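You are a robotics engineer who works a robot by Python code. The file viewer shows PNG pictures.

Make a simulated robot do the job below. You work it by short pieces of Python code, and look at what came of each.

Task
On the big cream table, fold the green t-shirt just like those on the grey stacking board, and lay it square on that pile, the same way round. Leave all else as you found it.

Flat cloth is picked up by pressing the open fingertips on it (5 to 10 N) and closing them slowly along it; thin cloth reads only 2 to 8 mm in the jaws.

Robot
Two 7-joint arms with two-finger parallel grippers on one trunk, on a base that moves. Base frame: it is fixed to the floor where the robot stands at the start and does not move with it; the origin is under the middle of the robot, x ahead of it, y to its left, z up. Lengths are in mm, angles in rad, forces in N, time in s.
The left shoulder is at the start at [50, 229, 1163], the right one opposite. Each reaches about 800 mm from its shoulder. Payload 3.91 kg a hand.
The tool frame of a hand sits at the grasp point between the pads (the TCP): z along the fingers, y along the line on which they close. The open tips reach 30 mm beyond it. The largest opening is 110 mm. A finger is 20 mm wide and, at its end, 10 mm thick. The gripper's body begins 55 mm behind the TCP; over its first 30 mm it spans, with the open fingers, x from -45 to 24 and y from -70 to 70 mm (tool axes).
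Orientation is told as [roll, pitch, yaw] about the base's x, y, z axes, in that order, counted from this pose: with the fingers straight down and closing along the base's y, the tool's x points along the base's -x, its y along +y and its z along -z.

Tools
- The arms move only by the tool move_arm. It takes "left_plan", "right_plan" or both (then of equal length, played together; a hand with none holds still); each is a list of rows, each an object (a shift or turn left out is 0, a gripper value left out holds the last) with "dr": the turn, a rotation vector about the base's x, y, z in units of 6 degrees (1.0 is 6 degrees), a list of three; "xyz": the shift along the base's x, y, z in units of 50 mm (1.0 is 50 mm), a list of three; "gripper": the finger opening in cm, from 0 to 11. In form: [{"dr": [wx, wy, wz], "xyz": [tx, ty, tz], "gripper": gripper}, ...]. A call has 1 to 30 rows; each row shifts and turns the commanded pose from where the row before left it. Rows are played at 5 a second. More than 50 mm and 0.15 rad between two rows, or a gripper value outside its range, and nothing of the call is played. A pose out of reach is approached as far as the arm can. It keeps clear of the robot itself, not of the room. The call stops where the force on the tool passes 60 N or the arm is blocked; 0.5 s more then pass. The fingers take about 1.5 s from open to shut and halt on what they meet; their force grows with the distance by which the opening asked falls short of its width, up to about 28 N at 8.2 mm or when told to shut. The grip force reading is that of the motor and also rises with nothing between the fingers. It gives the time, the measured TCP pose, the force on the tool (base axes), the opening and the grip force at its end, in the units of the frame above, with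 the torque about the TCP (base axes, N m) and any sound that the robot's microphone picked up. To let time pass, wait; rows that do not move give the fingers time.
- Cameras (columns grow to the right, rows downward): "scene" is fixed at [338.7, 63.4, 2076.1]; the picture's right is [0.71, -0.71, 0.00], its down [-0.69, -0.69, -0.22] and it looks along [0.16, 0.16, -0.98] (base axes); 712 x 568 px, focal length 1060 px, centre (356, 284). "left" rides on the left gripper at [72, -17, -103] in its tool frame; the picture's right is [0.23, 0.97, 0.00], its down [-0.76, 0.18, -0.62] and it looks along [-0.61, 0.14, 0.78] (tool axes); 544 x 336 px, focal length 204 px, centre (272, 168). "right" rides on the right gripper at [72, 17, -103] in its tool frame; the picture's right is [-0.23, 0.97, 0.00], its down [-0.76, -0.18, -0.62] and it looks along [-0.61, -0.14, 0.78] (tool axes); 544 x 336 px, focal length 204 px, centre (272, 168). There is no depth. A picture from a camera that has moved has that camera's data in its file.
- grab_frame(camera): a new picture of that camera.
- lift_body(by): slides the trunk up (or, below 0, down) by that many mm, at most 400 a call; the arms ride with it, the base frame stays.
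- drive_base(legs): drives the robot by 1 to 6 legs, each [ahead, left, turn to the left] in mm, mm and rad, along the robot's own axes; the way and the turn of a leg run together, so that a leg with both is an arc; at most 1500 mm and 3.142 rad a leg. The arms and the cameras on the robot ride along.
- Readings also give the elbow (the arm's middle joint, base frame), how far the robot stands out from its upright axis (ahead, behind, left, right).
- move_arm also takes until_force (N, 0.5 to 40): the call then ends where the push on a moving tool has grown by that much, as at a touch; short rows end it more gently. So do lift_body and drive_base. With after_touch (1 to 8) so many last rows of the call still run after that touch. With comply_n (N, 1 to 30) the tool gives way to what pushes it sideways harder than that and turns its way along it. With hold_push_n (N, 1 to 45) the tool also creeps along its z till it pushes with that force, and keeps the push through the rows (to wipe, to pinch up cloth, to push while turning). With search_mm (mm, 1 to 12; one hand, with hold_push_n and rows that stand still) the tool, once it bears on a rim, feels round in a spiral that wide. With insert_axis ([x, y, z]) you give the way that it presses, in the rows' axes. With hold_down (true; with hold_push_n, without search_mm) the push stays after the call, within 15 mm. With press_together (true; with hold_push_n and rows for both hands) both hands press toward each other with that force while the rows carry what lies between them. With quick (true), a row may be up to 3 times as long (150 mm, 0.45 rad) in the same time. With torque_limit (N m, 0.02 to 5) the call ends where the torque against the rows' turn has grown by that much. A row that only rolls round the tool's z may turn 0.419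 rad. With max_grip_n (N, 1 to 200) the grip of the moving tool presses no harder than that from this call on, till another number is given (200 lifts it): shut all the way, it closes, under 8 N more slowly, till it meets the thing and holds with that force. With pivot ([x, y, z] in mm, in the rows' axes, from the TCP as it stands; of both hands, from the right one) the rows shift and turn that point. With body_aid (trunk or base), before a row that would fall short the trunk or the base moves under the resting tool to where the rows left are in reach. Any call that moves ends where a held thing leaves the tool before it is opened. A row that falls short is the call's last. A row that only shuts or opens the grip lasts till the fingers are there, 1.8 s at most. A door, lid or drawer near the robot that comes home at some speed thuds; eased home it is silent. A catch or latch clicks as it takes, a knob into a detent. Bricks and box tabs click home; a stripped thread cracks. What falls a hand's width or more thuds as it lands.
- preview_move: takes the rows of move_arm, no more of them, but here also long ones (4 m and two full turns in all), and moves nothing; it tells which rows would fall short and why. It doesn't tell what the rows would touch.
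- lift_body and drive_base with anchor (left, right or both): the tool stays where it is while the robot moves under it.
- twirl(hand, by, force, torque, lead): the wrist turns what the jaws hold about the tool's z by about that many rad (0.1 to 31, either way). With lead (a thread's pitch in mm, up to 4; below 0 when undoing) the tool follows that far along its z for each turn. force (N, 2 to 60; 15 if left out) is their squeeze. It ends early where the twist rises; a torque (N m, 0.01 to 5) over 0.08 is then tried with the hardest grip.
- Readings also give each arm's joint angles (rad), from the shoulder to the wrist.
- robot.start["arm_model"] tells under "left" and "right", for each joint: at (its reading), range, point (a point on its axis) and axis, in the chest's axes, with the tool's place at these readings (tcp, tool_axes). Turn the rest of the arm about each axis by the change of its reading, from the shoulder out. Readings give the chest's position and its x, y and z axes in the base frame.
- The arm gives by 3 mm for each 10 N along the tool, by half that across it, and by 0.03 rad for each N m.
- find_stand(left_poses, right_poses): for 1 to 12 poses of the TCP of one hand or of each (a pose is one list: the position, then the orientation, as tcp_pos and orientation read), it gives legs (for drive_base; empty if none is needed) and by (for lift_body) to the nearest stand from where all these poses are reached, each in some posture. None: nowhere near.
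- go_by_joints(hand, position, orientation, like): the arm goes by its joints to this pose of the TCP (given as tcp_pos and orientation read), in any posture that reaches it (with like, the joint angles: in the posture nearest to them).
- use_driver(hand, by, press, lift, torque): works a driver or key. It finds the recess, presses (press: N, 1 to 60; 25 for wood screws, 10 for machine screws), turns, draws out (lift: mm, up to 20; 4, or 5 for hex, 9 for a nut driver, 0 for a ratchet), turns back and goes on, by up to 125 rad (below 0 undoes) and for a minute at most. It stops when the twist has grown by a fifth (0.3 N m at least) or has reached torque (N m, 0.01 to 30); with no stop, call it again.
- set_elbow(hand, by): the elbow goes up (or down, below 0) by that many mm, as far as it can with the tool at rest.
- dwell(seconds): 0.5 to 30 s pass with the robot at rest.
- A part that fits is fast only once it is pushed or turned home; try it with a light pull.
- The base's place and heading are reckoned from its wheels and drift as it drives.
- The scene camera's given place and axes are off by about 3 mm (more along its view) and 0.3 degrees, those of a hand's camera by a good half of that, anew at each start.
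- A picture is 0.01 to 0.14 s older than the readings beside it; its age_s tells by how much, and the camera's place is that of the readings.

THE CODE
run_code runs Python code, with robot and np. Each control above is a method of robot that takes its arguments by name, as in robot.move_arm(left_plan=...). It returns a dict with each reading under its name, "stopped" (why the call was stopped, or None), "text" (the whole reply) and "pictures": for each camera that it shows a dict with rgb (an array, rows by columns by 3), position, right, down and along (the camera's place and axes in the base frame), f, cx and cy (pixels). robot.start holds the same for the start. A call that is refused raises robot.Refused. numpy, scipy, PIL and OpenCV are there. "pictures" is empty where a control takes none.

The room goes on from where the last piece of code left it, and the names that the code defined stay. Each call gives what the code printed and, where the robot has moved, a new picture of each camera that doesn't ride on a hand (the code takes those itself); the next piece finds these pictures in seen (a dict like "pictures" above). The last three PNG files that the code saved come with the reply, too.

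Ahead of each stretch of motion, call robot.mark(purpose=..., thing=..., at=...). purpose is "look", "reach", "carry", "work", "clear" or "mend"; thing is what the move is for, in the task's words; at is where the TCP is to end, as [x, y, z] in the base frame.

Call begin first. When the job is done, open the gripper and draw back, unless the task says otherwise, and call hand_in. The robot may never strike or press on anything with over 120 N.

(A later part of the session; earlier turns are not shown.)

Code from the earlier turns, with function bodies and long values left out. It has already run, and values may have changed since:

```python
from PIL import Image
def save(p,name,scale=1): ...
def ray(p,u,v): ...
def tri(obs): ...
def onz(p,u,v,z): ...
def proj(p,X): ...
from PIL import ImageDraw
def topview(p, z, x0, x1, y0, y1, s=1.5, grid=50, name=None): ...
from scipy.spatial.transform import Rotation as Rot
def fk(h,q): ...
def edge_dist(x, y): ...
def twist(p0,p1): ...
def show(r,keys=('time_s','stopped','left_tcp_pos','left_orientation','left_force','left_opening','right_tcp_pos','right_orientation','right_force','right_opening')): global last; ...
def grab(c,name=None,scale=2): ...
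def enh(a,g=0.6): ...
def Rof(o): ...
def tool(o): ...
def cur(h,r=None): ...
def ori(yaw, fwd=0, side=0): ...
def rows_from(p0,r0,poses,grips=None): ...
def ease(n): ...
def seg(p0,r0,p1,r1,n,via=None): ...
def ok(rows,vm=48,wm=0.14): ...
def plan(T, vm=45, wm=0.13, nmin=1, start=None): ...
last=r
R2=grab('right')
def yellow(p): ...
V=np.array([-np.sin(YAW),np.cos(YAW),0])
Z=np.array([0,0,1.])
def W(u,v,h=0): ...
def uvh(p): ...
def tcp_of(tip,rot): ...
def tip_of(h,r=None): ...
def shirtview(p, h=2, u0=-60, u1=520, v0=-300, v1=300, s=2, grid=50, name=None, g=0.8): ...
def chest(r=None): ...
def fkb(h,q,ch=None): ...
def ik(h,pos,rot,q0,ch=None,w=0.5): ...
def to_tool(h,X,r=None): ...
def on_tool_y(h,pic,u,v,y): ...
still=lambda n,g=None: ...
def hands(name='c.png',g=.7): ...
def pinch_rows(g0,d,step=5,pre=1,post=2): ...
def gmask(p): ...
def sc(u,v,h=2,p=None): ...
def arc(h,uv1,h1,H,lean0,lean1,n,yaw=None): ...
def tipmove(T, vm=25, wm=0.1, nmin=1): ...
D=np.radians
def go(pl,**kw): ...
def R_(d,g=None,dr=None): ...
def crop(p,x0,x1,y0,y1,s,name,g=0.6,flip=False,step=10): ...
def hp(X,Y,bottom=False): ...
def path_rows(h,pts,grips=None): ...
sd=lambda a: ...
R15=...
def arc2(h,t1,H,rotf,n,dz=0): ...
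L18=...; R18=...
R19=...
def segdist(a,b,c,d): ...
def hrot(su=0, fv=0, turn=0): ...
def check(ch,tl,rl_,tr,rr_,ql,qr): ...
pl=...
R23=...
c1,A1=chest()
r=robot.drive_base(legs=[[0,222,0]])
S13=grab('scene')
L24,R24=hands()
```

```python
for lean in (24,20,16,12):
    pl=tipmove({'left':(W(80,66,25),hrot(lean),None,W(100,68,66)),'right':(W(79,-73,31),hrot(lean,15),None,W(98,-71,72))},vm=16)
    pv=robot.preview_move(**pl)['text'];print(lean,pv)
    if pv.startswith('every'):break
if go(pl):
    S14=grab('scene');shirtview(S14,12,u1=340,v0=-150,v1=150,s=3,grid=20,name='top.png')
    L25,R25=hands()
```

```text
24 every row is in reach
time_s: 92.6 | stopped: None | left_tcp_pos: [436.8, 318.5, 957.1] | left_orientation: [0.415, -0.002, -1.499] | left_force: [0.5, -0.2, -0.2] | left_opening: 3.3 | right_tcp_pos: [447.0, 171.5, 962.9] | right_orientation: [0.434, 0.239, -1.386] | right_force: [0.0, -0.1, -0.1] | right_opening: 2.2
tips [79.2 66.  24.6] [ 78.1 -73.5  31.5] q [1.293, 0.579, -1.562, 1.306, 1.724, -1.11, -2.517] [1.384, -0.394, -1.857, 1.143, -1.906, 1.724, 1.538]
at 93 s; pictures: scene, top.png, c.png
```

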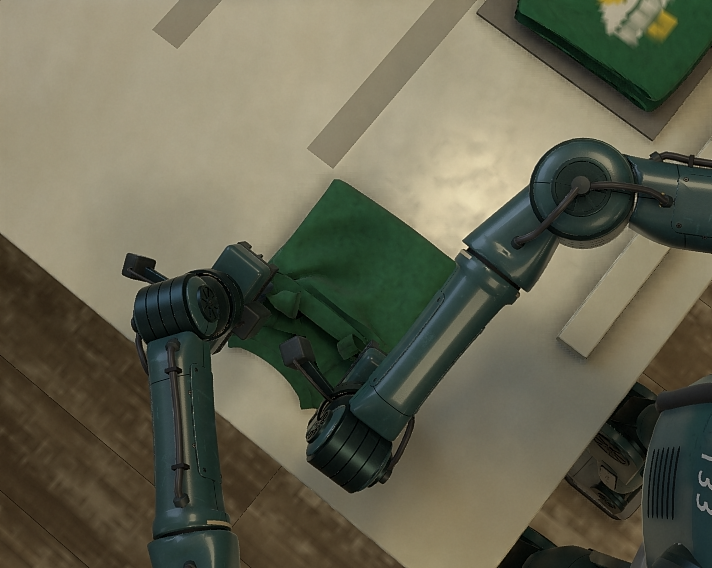

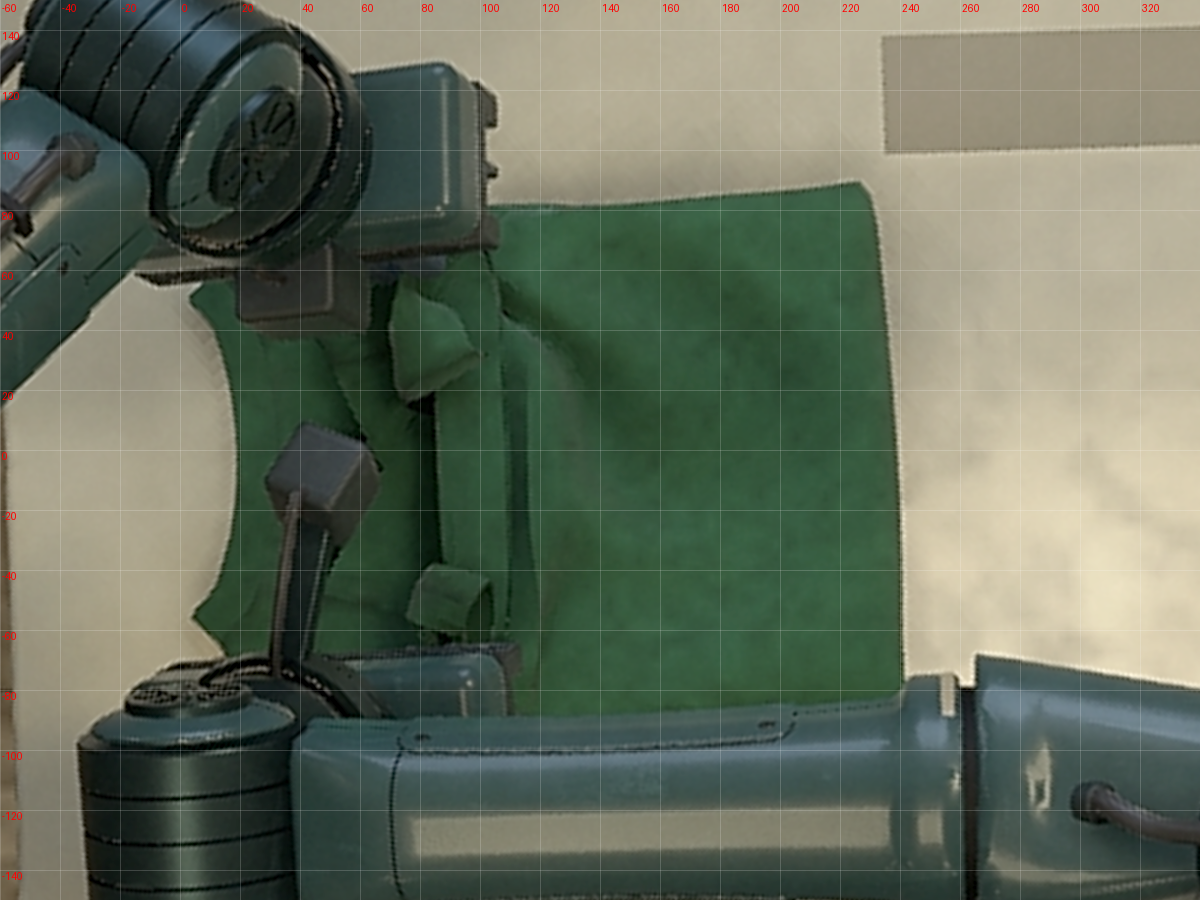

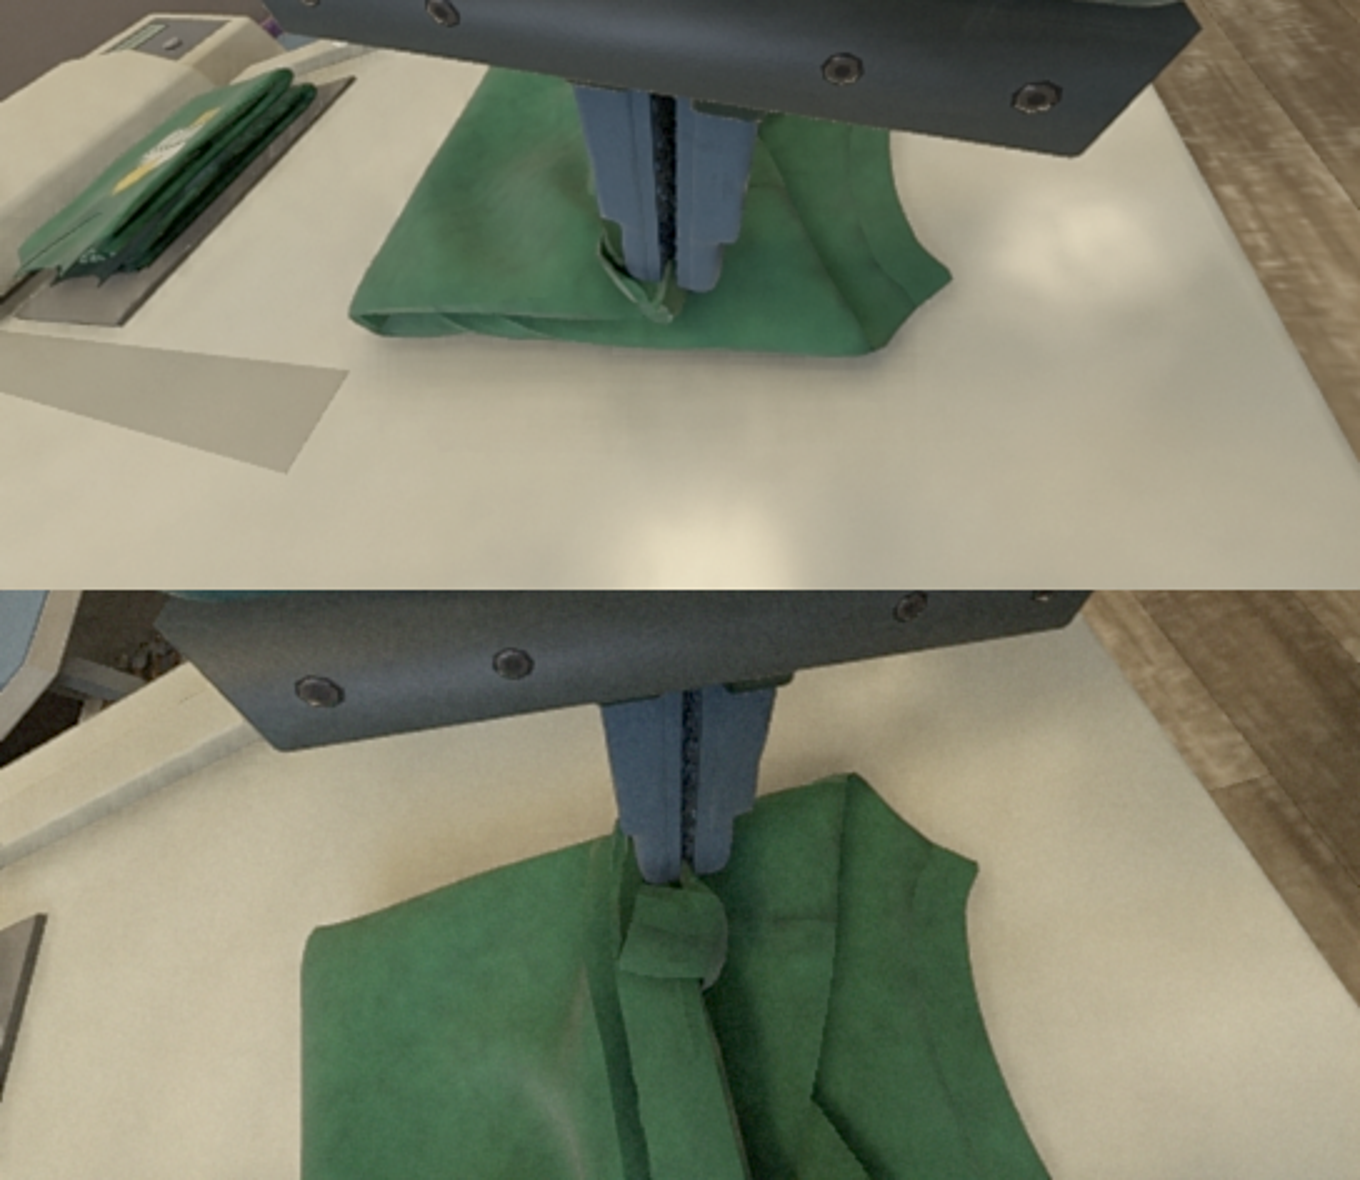

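```python
us=[79,78,76,70,58,44,30,16,6,4,10];ln=[22,20,18,15,11,7,3,0,0,0,0];hl=[24,24,24,23,20,18,17,17,22,42,66]
ur=[73,70,69,65,56,44,32,20,10,8,14]
lpts=[(W(u,66,h),hrot(a)) for u,a,h in zip(us,ln,hl)]
rpts=[(W(u,-73,h+7),hrot(a,15)) for u,a,h in zip(ur,ln,hl)]
gr=[None,None,1.3,2.0]+[2.0]*7
robot.mark(purpose='clear',thing='green t-shirt',at=tcp_of(*rpts[-1]).round().tolist())
if go(dict(left_plan=path_rows('left',lpts,gr),right_plan=path_rows('right',rpts,gr))):
    S15=grab('scene');shirtview(S15,12,u1=340,v0=-150,v1=150,s=3,grid=20,name='top.png')
    L26,R26=hands()
```

```text
time_s: 95.4 | stopped: None | left_tcp_pos: [379.5, 313.8, 1001.0] | left_orientation: [0.003, 0.007, -1.489] | left_force: [0.0, -0.5, 0.0] | left_opening: 19.6 | right_tcp_pos: [394.5, 168.7, 1006.4] | right_orientation: [-0.001, 0.262, -1.494] | right_force: [0.0, -0.2, -0.3] | right_opening: 20.4
tips [ 9.7 65.9 66. ] [ 13.7 -72.4  72.4] q [1.508, 0.571, -1.719, 1.384, 1.55, -1.375, -2.321] [1.421, -0.279, -1.679, 1.332, -1.958, 1.491, 1.651]
at 95 s; pictures: scene, top.png, c.png
```

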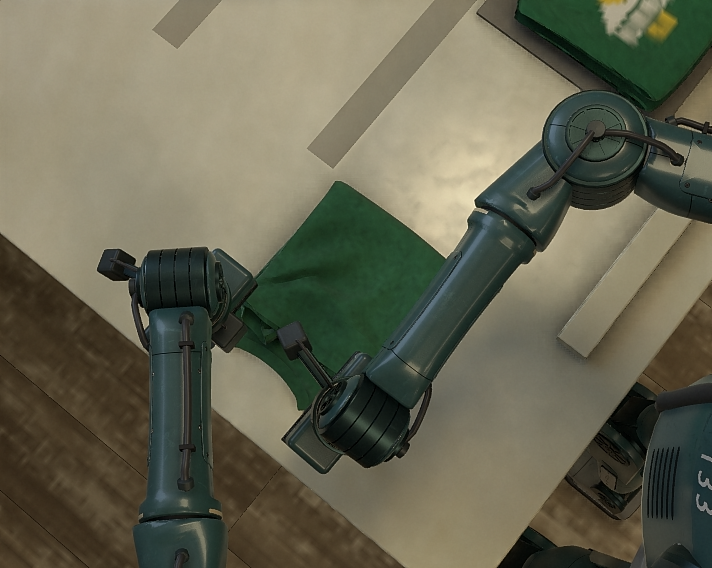

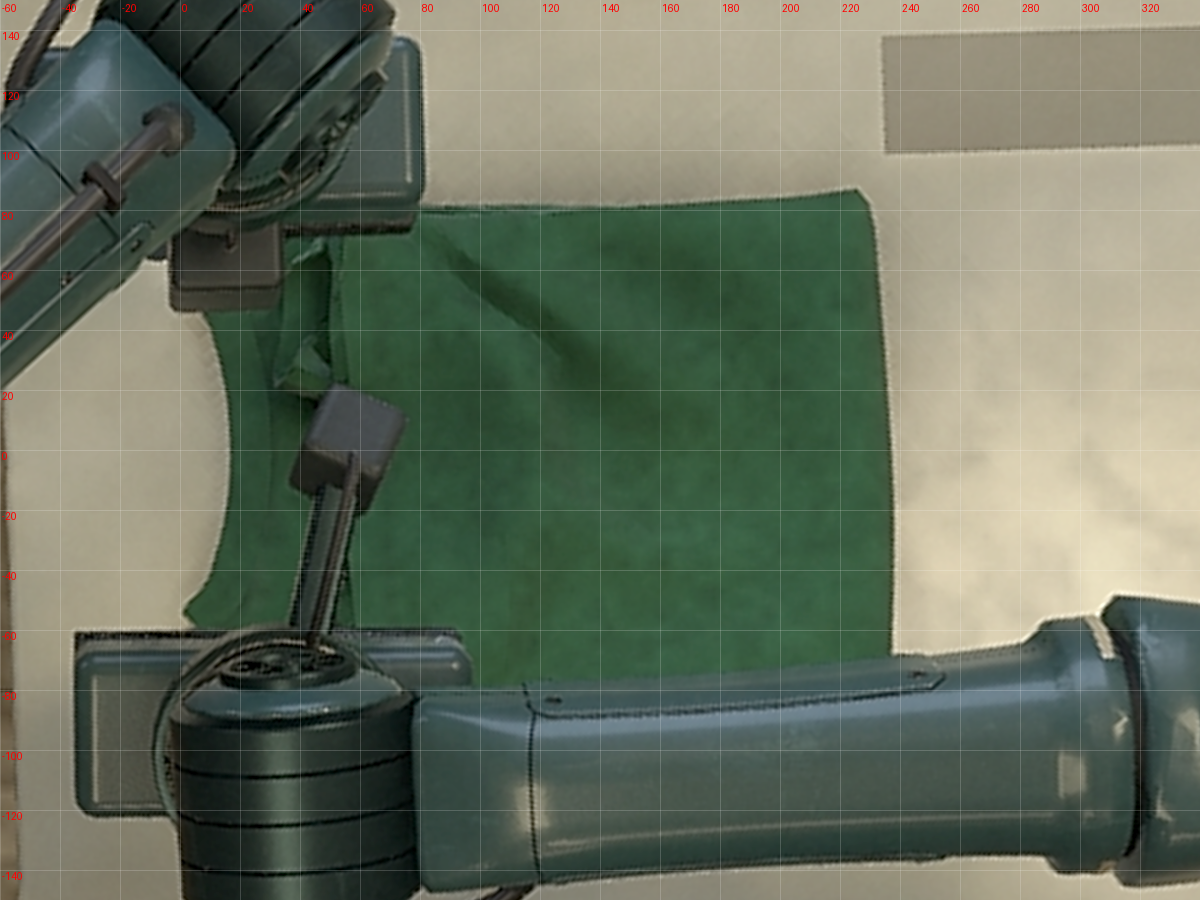

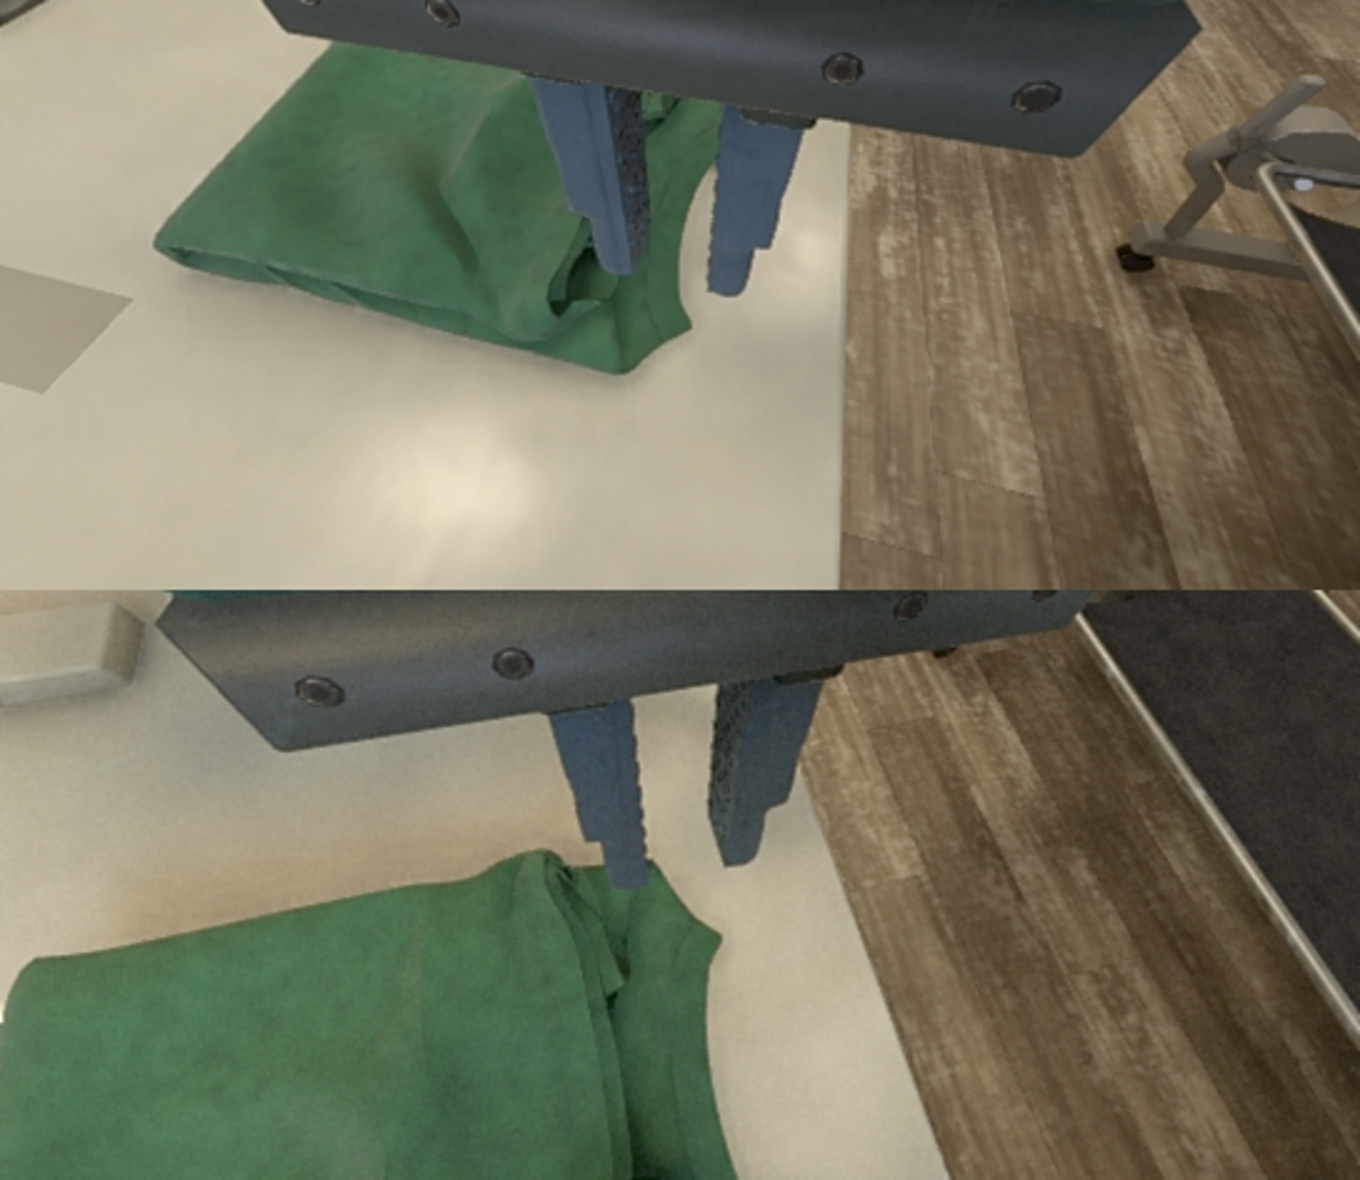

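```python
topview(R15,0,700,2000,-1100,400,0.7,grid=100,name='a.png')
topview(R19,0,700,2000,-1100,400,0.7,grid=100,name='b.png')
shirtview(R2,40,470,740,-170,130,3.5,20,'c.png')
```

```text
at 95 s; pictures: a.png, b.png, c.png
```

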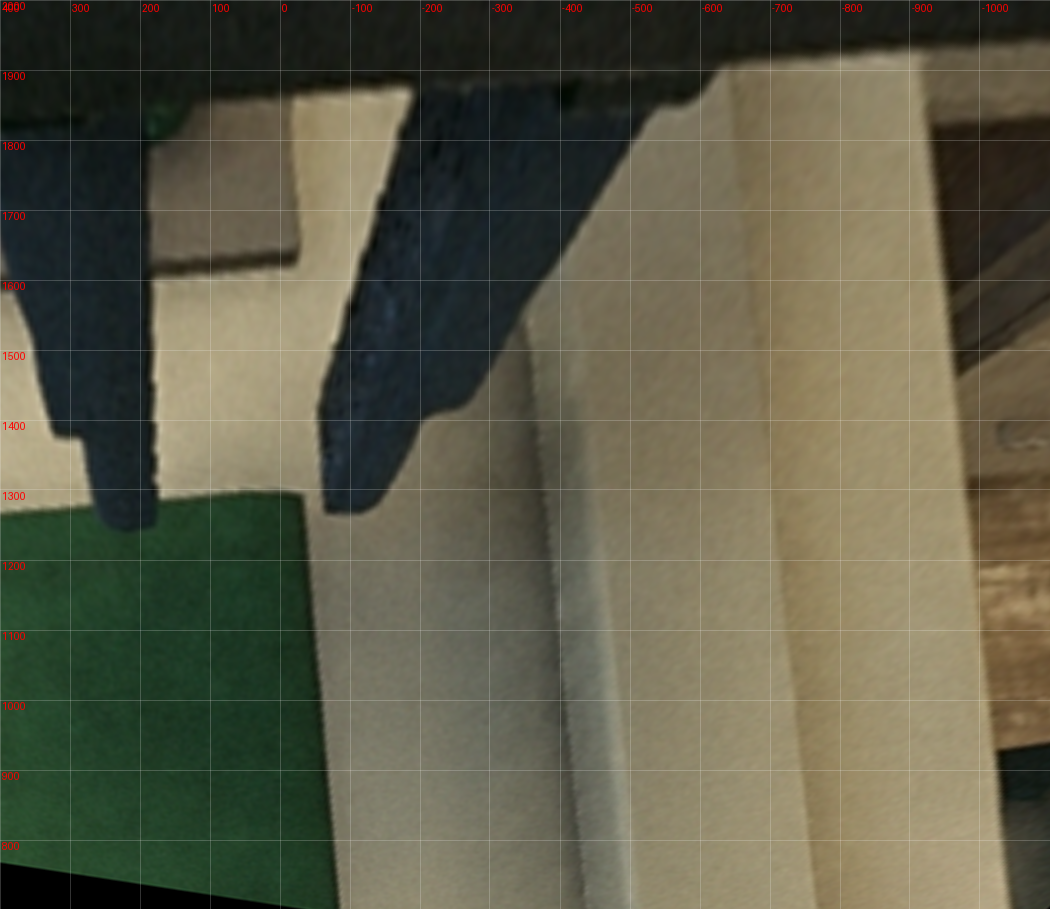

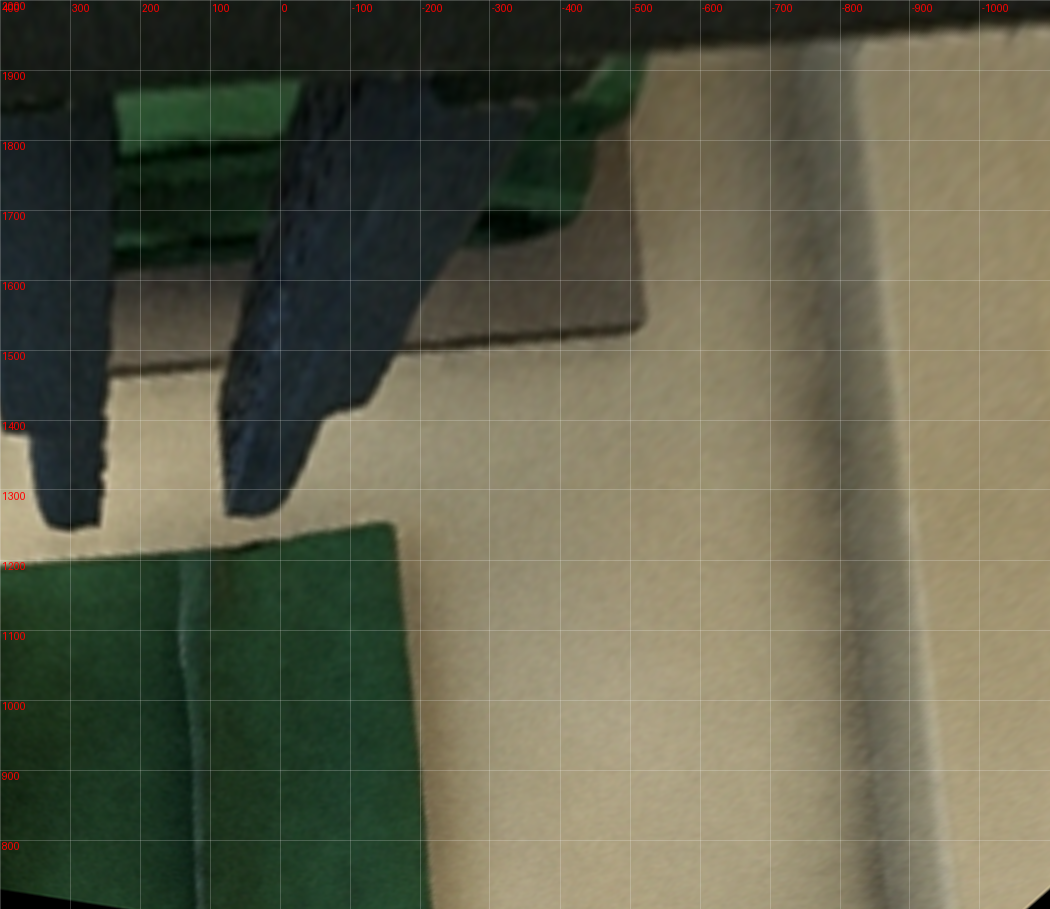

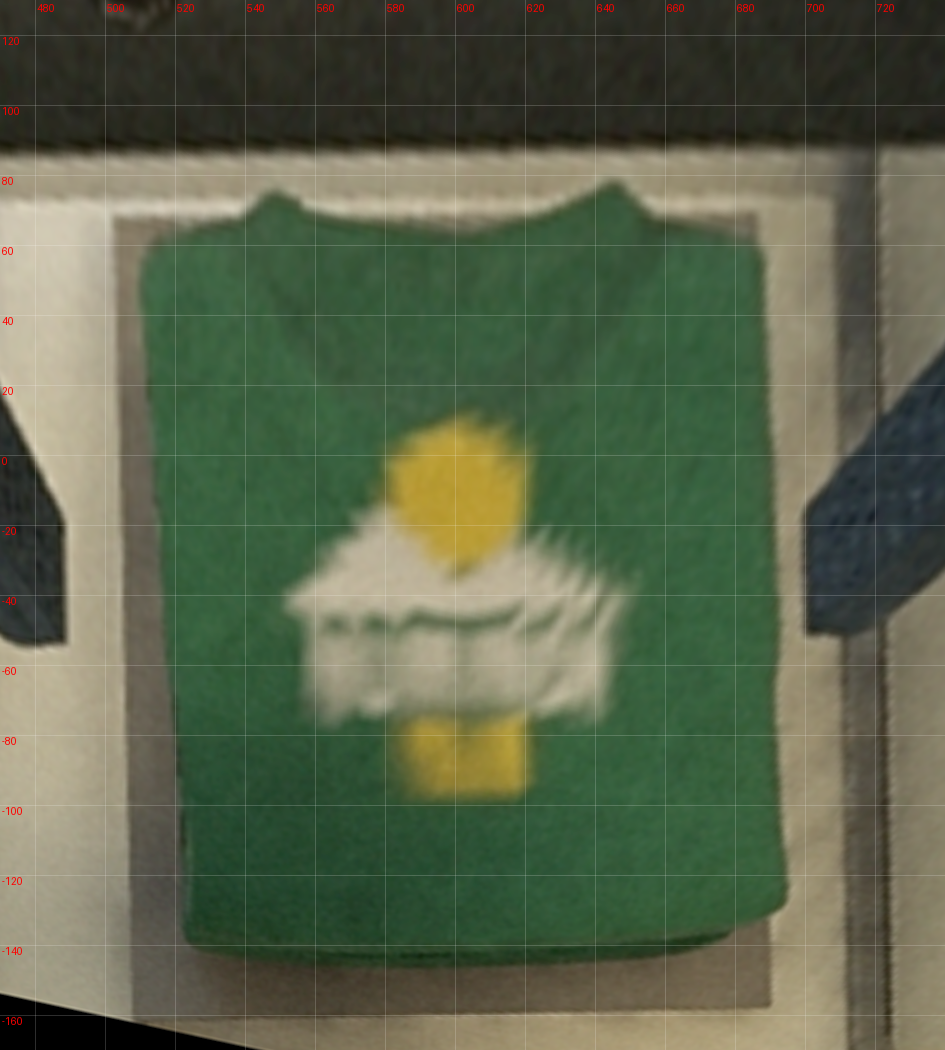

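```python
def overlay(p,pts,name,s=2.4):
    I=Image.fromarray(enh(p['rgb'],0.65)).resize((int(544*s),int(336*s)),Image.BICUBIC).rotate(180);d=ImageDraw.Draw(I)
    for X in pts:
        if (np.array(X)-p['position'])@p['along']>0:
            u,v=proj(p,X);x,y=I.width-(u+.5)*s,I.height-(v+.5)*s
            d.ellipse([x-3,y-3,x+3,y+3],fill='red');d.text((x+4,y),str(tuple(X)),fill='yellow')
    I.save(name)
pts=[(1300,y,z) for y in (-400,-150,100) for z in (900,1150,1400)]+[(1300,y,0) for y in (-800,-500,-200)]
overlay(R18,pts,'a.png');overlay(L18,pts,'b.png');overlay(R23,pts,'c.png')
```

```text
at 95 s; pictures: a.png, b.png, c.png
```

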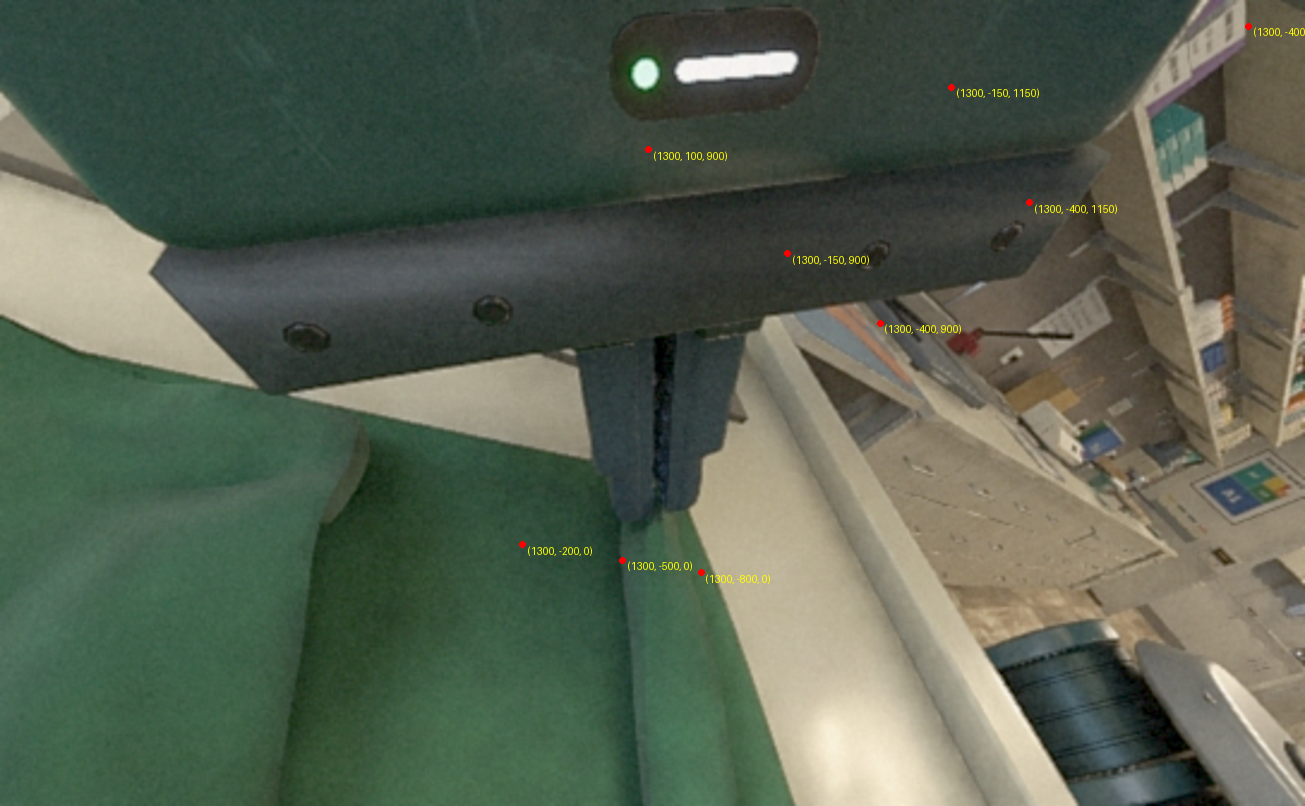

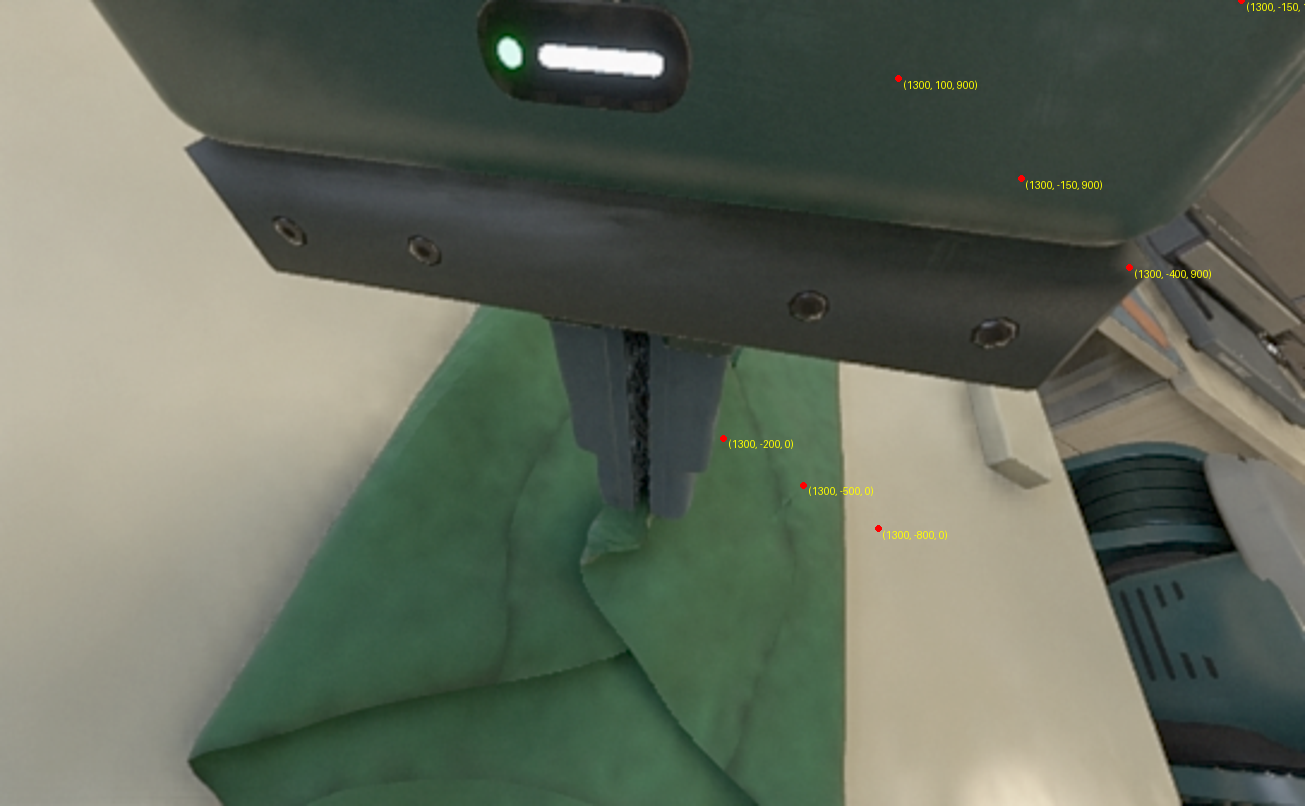

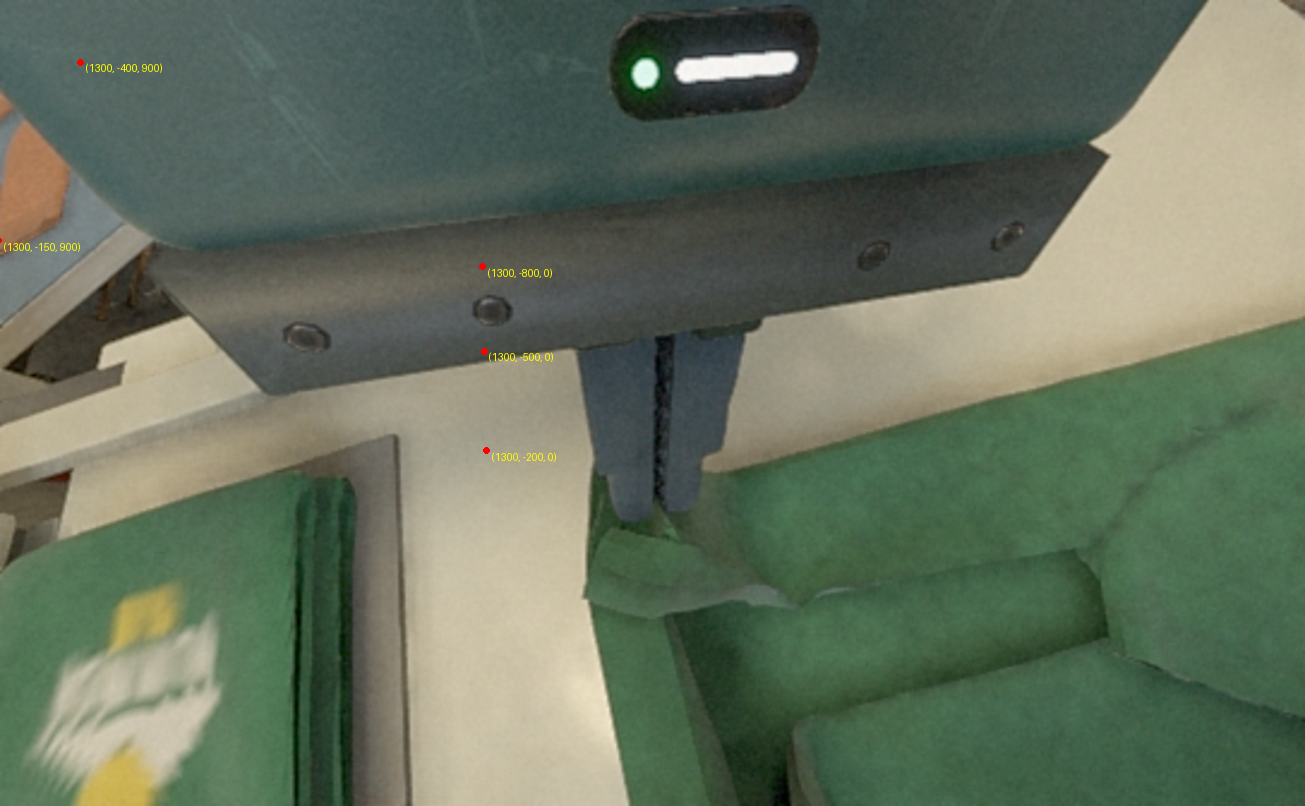

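```python
c1,A1=chest()
TURN=91.5
def carry_pose(cu,cv,h,turn,su,half=70):
    # pair of fingertips about their middle; su leans the fingers towards the bundle's +u side
    T=Rot.from_rotvec(Z*D(turn));c=W(cu,cv,h);a=T.apply(V)*half
    return c+a,hrot(su,0,turn),c-a+Z*5,hrot(su,15,turn)
for d in (225,255):
    print('shift',d);ql=np.array(last['left_joint angles']);qr=np.array(last['right_joint angles'])
    ch=(c1-d*A1[:,1],A1);print(ch[0])
    for a in [(205,-2,0,0,-6),(215,-2,120,0,0),(260,0,270,5,0),(420,30,300,45,10),(597,85,290,TURN,20),(599,0,180,TURN,25),(602,-118,60,TURN,30),(602,-150,120,TURN,15)]:
        print(a,end=' ');ql,qr=check(ch,*carry_pose(*a),ql,qr)
```

```text
shift 225
[ 824.08   -190.31   1267.6225]
(205, -2, 0, 0, -6) [ 1.42  0.53 -1.8   1.29  1.45 -1.31 -2.35] 0.0 [ 1.28 -0.34 -1.76  1.19 -2.07  1.29  1.65] 0.0 arm gap 137 elbows [ 430.  102. 1222.] [ 906.  140. 1182.]
(215, -2, 120, 0, 0) [ 1.6   0.62 -1.68  1.41  1.61 -1.48 -2.36] 0.0 [ 1.49 -0.35 -1.57  1.26 -1.92  1.58  1.61] 1.0 arm gap 130 elbows [ 406.   90. 1272.] [ 900.  150. 1243.]
(260, 0, 270, 5, 0) [ 1.83  0.49 -1.59  1.29  1.76 -1.74 -2.25] 0.0 [ 1.72 -0.2  -1.31  1.41 -1.73  1.8   1.5 ] 0.0 arm gap 138 elbows [ 441.  103. 1341.] [ 945.  166. 1318.]
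(420, 30, 300, 45, 10) [ 1.88  0.29 -1.56  1.22  1.79 -1.59 -1.41] 0.0 [ 1.68  0.44 -1.2   1.85 -1.65  1.83  0.57] 0.0 arm gap 191 elbows [ 500.  123. 1360.] [1141.  172. 1307.]
(597, 85, 290, 91.5, 20) [ 1.93 -0.21 -1.67  0.91  1.64 -1.5  -0.43] 0.0 [ 1.53  0.9  -1.08  1.56 -1.59  1.6  -0.99] 0.0 arm gap 191 elbows [ 654.  128. 1370.] [1262.  103. 1268.]
(599, 0, 180, 91.5, 25) [ 1.84 -0.11 -1.79  1.49  1.41 -1.37  0.08] 0.0 [ 1.26  1.25 -1.16  2.08 -1.72  1.22 -0.83] 0.0 arm gap 191 elbows [ 622.  141. 1344.] [1326.   14. 1240.]
(602, -118, 60, 91.5, 30) [ 1.66 -0.27 -1.99  1.79  1.1  -1.41  0.63] 0.0 [ 0.94  1.56 -1.47  2.45 -2.35  0.75 -0.5 ] 0.0 arm gap 191 elbows [ 667.  142. 1285.] [1355.  -77. 1255.]
(602, -150, 120, 91.5, 15) [ 1.69 -0.16 -1.75  1.81  1.4  -1.46  0.44] 0.0 [ 1.05  1.57 -1.19  2.46 -1.7   1.11 -0.73] 3.5 arm gap 193 elbows [ 636.  147. 1300.] [1356.  -78. 1265.]
shift 255
[ 853.984  -187.898  1267.6255]
(205, -2, 0, 0, -6) [ 1.42  0.6  -1.8   1.3   1.45 -1.3  -2.4 ] 0.0 [ 1.1  -0.35 -1.57  1.15 -2.3   1.37  1.55] 16.0 arm gap 146 elbows [ 443.   94. 1223.] [ 933.  123. 1139.]
(215, -2, 120, 0, 0) [ 1.6   0.69 -1.69  1.41  1.61 -1.47 -2.42] 0.0 [ 1.48 -0.35 -1.57  1.26 -1.93  1.51  1.61] 22.7 arm gap 145 elbows [ 421.   80. 1273.] [ 930.  152. 1243.]
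(260, 0, 270, 5, 0) [ 1.84  0.56 -1.6   1.31  1.76 -1.74 -2.3 ] 0.0 [ 1.75 -0.3  -1.33  1.28 -1.73  1.78  1.47] 0.0 arm gap 131 elbows [ 453.   94. 1340.] [ 947.  156. 1323.]
(420, 30, 300, 45, 10) [ 1.88  0.37 -1.57  1.27  1.8  -1.59 -1.44] 0.0 [ 1.71  0.36 -1.24  1.79 -1.66  1.81  0.6 ] 0.0 arm gap 191 elbows [ 506.  117. 1359.] [1145.  180. 1315.]
(597, 85, 290, 91.5, 20) [ 1.93 -0.1  -1.67  1.05  1.63 -1.5  -0.4 ] 0.0 [ 1.55  0.85 -1.11  1.58 -1.6   1.58 -0.91] 0.0 arm gap 191 elbows [ 649.  134. 1374.] [1280.  116. 1272.]
(599, 0, 180, 91.5, 25) [ 1.83 -0.01 -1.79  1.6   1.39 -1.37  0.1 ] 0.0 [ 1.29  1.17 -1.19  2.1  -1.77  1.25 -0.72] 0.0 arm gap 191 elbows [ 621.  145. 1344.] [1345.   37. 1236.]
(602, -118, 60, 91.5, 30) [ 1.64 -0.17 -1.98  1.9   1.04 -1.44  0.64] 0.0 [ 0.75  1.44 -1.25  2.46 -2.39  0.86 -0.44] 4.6 arm gap 194 elbows [ 667.  151. 1280.] [1379.  -51. 1229.]
(602, -150, 120, 91.5, 15) [ 1.68 -0.07 -1.74  1.92  1.37 -1.48  0.45] 0.0 [ 0.85  1.43 -0.96  2.46 -1.75  1.22 -0.62] 10.5 arm gap 196 elbows [ 637.  152. 1296.] [1377.  -42. 1236.]
at 95 s; pictures: none, as the robot has not moved
```

```python
for d,b in ((205,0),(205,25)):
    print('shift',d,b);ql=np.array(last['left_joint angles']);qr=np.array(last['right_joint angles'])
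    ch=(c1-d*A1[:,1]-b*A1[:,0],A1);print(ch[0])
    for a in [(205,-2,0,0,-6),(215,-2,120,0,0),(597,85,290,TURN,20),(599,0,180,TURN,22),(602,-118,60,TURN,24),(602,-150,120,TURN,10)]:
        print(a,end=' ');ql,qr=check(ch,*carry_pose(*a),ql,qr)
pts=[(x,y,850) for x in (1300,1500) for y in (-400,-200,0,200)]
overlay(L24,pts,'a.png');overlay(L25,pts,'b.png');overlay(R25,pts,'c.png')
```

```text
shift 205 0
[ 804.144  -191.918  1267.6205]
(205, -2, 0, 0, -6) [ 1.42  0.49 -1.8   1.27  1.45 -1.32 -2.31] 0.0 [ 1.29 -0.27 -1.77  1.28 -2.08  1.3   1.68] 0.0 arm gap 141 elbows [ 422.  108. 1220.] [ 905.  148. 1182.]
(215, -2, 120, 0, 0) [ 1.59  0.58 -1.68  1.4   1.61 -1.48 -2.33] 0.0 [ 1.5  -0.29 -1.59  1.35 -1.89  1.58  1.64] 0.0 arm gap 134 elbows [ 398.   97. 1272.] [ 899.  158. 1248.]
(597, 85, 290, 91.5, 20) [ 1.89 -0.29 -1.6   0.79  1.56 -1.54 -0.46] 0.0 [ 1.57  0.94 -1.14  1.54 -1.55  1.57 -1.04] 0.0 arm gap 191 elbows [ 658.  124. 1358.] [1252.   92. 1275.]
(599, 0, 180, 91.5, 22) [ 1.77 -0.17 -1.72  1.37  1.41 -1.43  0.01] 0.0 [ 1.33  1.27 -1.23  2.02 -1.63  1.24 -0.9 ] 0.0 arm gap 191 elbows [ 619.  141. 1324.] [1309.    7. 1248.]
(602, -118, 60, 91.5, 24) [ 1.59 -0.26 -1.91  1.68  1.16 -1.41  0.49] 0.0 [ 1.06  1.58 -1.51  2.38 -2.06  0.8  -0.71] 0.0 arm gap 191 elbows [ 647.  141. 1267.] [1336.  -83. 1260.]
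(602, -150, 120, 91.5, 10) [ 1.62 -0.19 -1.69  1.69  1.44 -1.5   0.34] 0.0 [ 1.22  1.59 -1.34  2.4  -1.59  1.18 -0.82] 0.0 arm gap 191 elbows [ 626.  145. 1280.] [1336.  -84. 1267.]
shift 205 25
[ 806.154 -216.838 1267.623]
(205, -2, 0, 0, -6) [ 1.41  0.42 -1.79  1.12  1.48 -1.32 -2.4 ] 0.0 [ 1.29 -0.28 -1.75  1.19 -2.06  1.27  1.6 ] 0.0 arm gap 128 elbows [ 443.   92. 1217.] [ 905.  123. 1183.]
(215, -2, 120, 0, 0) [ 1.59  0.51 -1.68  1.25  1.62 -1.48 -2.41] 0.0 [ 1.51 -0.29 -1.59  1.26 -1.89  1.55  1.56] 0.0 arm gap 123 elbows [ 417.   83. 1270.] [ 899.  133. 1250.]
(597, 85, 290, 91.5, 20) [ 1.86 -0.35 -1.57  0.62  1.52 -1.53 -0.58] 2.9 [ 1.59  0.88 -1.17  1.42 -1.56  1.56 -1.09] 0.0 arm gap 194 elbows [ 677.   96. 1348.] [1239.   81. 1280.]
(599, 0, 180, 91.5, 22) [ 1.73 -0.18 -1.69  1.27  1.38 -1.44 -0.08] 0.0 [ 1.35  1.2  -1.25  1.92 -1.63  1.25 -0.94] 0.0 arm gap 191 elbows [ 623.  118. 1313.] [1.302e+03 1.000e+00 1.246e+03]
(602, -118, 60, 91.5, 24) [ 1.55 -0.23 -1.88  1.62  1.13 -1.42  0.4 ] 0.0 [ 1.08  1.51 -1.48  2.3  -2.01  0.82 -0.74] 0.0 arm gap 191 elbows [ 639.  118. 1255.] [1335.  -89. 1251.]
(602, -150, 120, 91.5, 10) [ 1.59 -0.17 -1.67  1.63  1.41 -1.52  0.26] 0.0 [ 1.24  1.51 -1.34  2.31 -1.58  1.2  -0.83] 0.0 arm gap 191 elbows [ 622.  121. 1271.] [1335.  -87. 1260.]
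at 95 s; pictures: a.png, b.png, c.png
```

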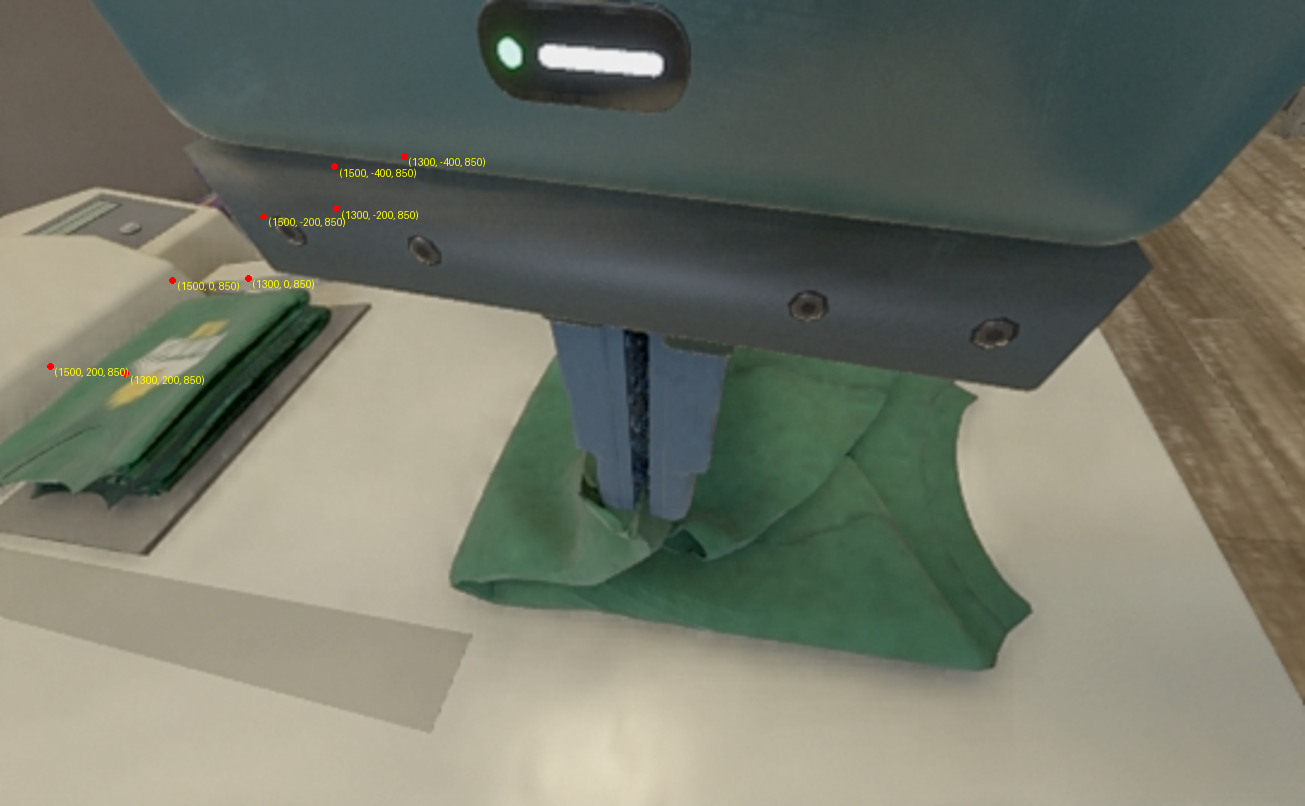

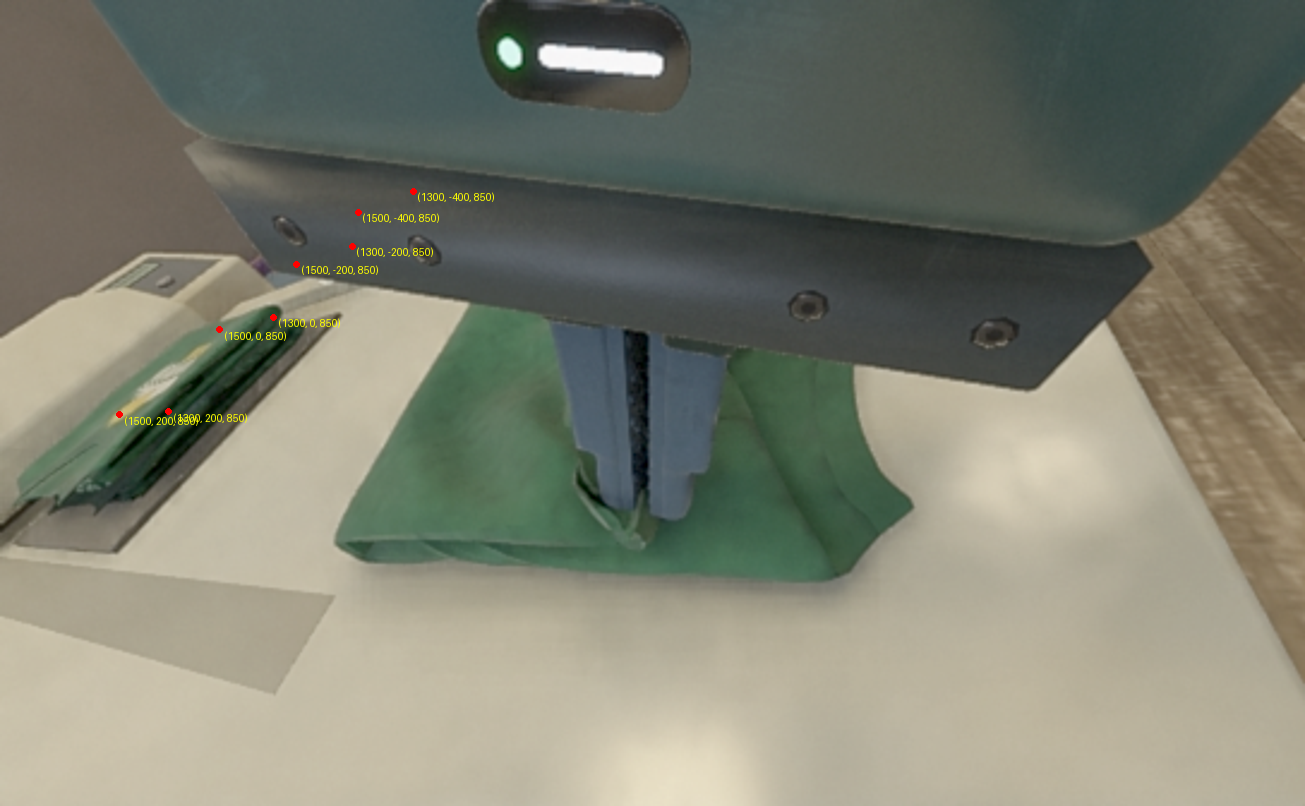

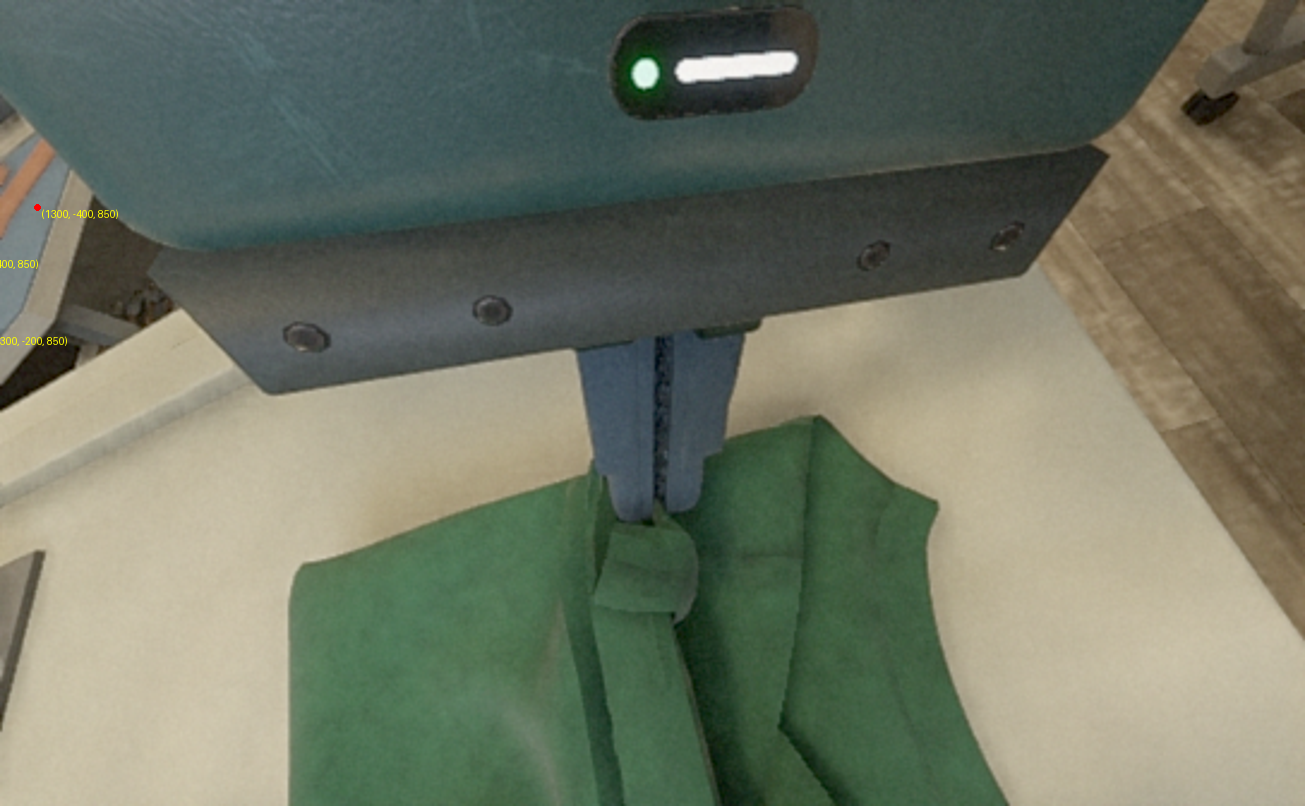

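```python
robot.mark(purpose='reach',thing='green t-shirt (folded edge)',at=tcp_of(W(222,-72,8),hrot(-6,15)).round().tolist())
r=robot.drive_base(legs=[[0,-213,0]]);show(r);print(r['robot x, y, heading'],uvh(tip_of('left')),uvh(tip_of('right')))
S16=grab('scene');shirtview(S16,12,u1=340,v0=-150,v1=150,s=3,grid=20,name='top.png')
L27,R27=hands()
a=shirtview(L27,8,100,340,-20,140,3,10);b=shirtview(R27,14,100,340,-150,10,3,10)
Image.fromarray(np.vstack([np.array(a),np.array(b)])).save('b.png')
```

```text
time_s: 98.0 | stopped: None | left_tcp_pos: [593.7, 329.3, 1001.1] | left_orientation: [0.003, 0.007, -1.484] | left_force: [0.4, -0.1, -0.1] | left_opening: 19.6 | right_tcp_pos: [609.6, 184.1, 1006.3] | right_orientation: [0.0, 0.262, -1.489] | right_force: [-0.3, -0.1, -0.7] | right_opening: 20.4
[813.8, -190.9, 1.655] [224.5  65.3  66.1] [229.3 -73.1  72.3]
at 98 s; pictures: scene, top.png, c.png, b.png
```

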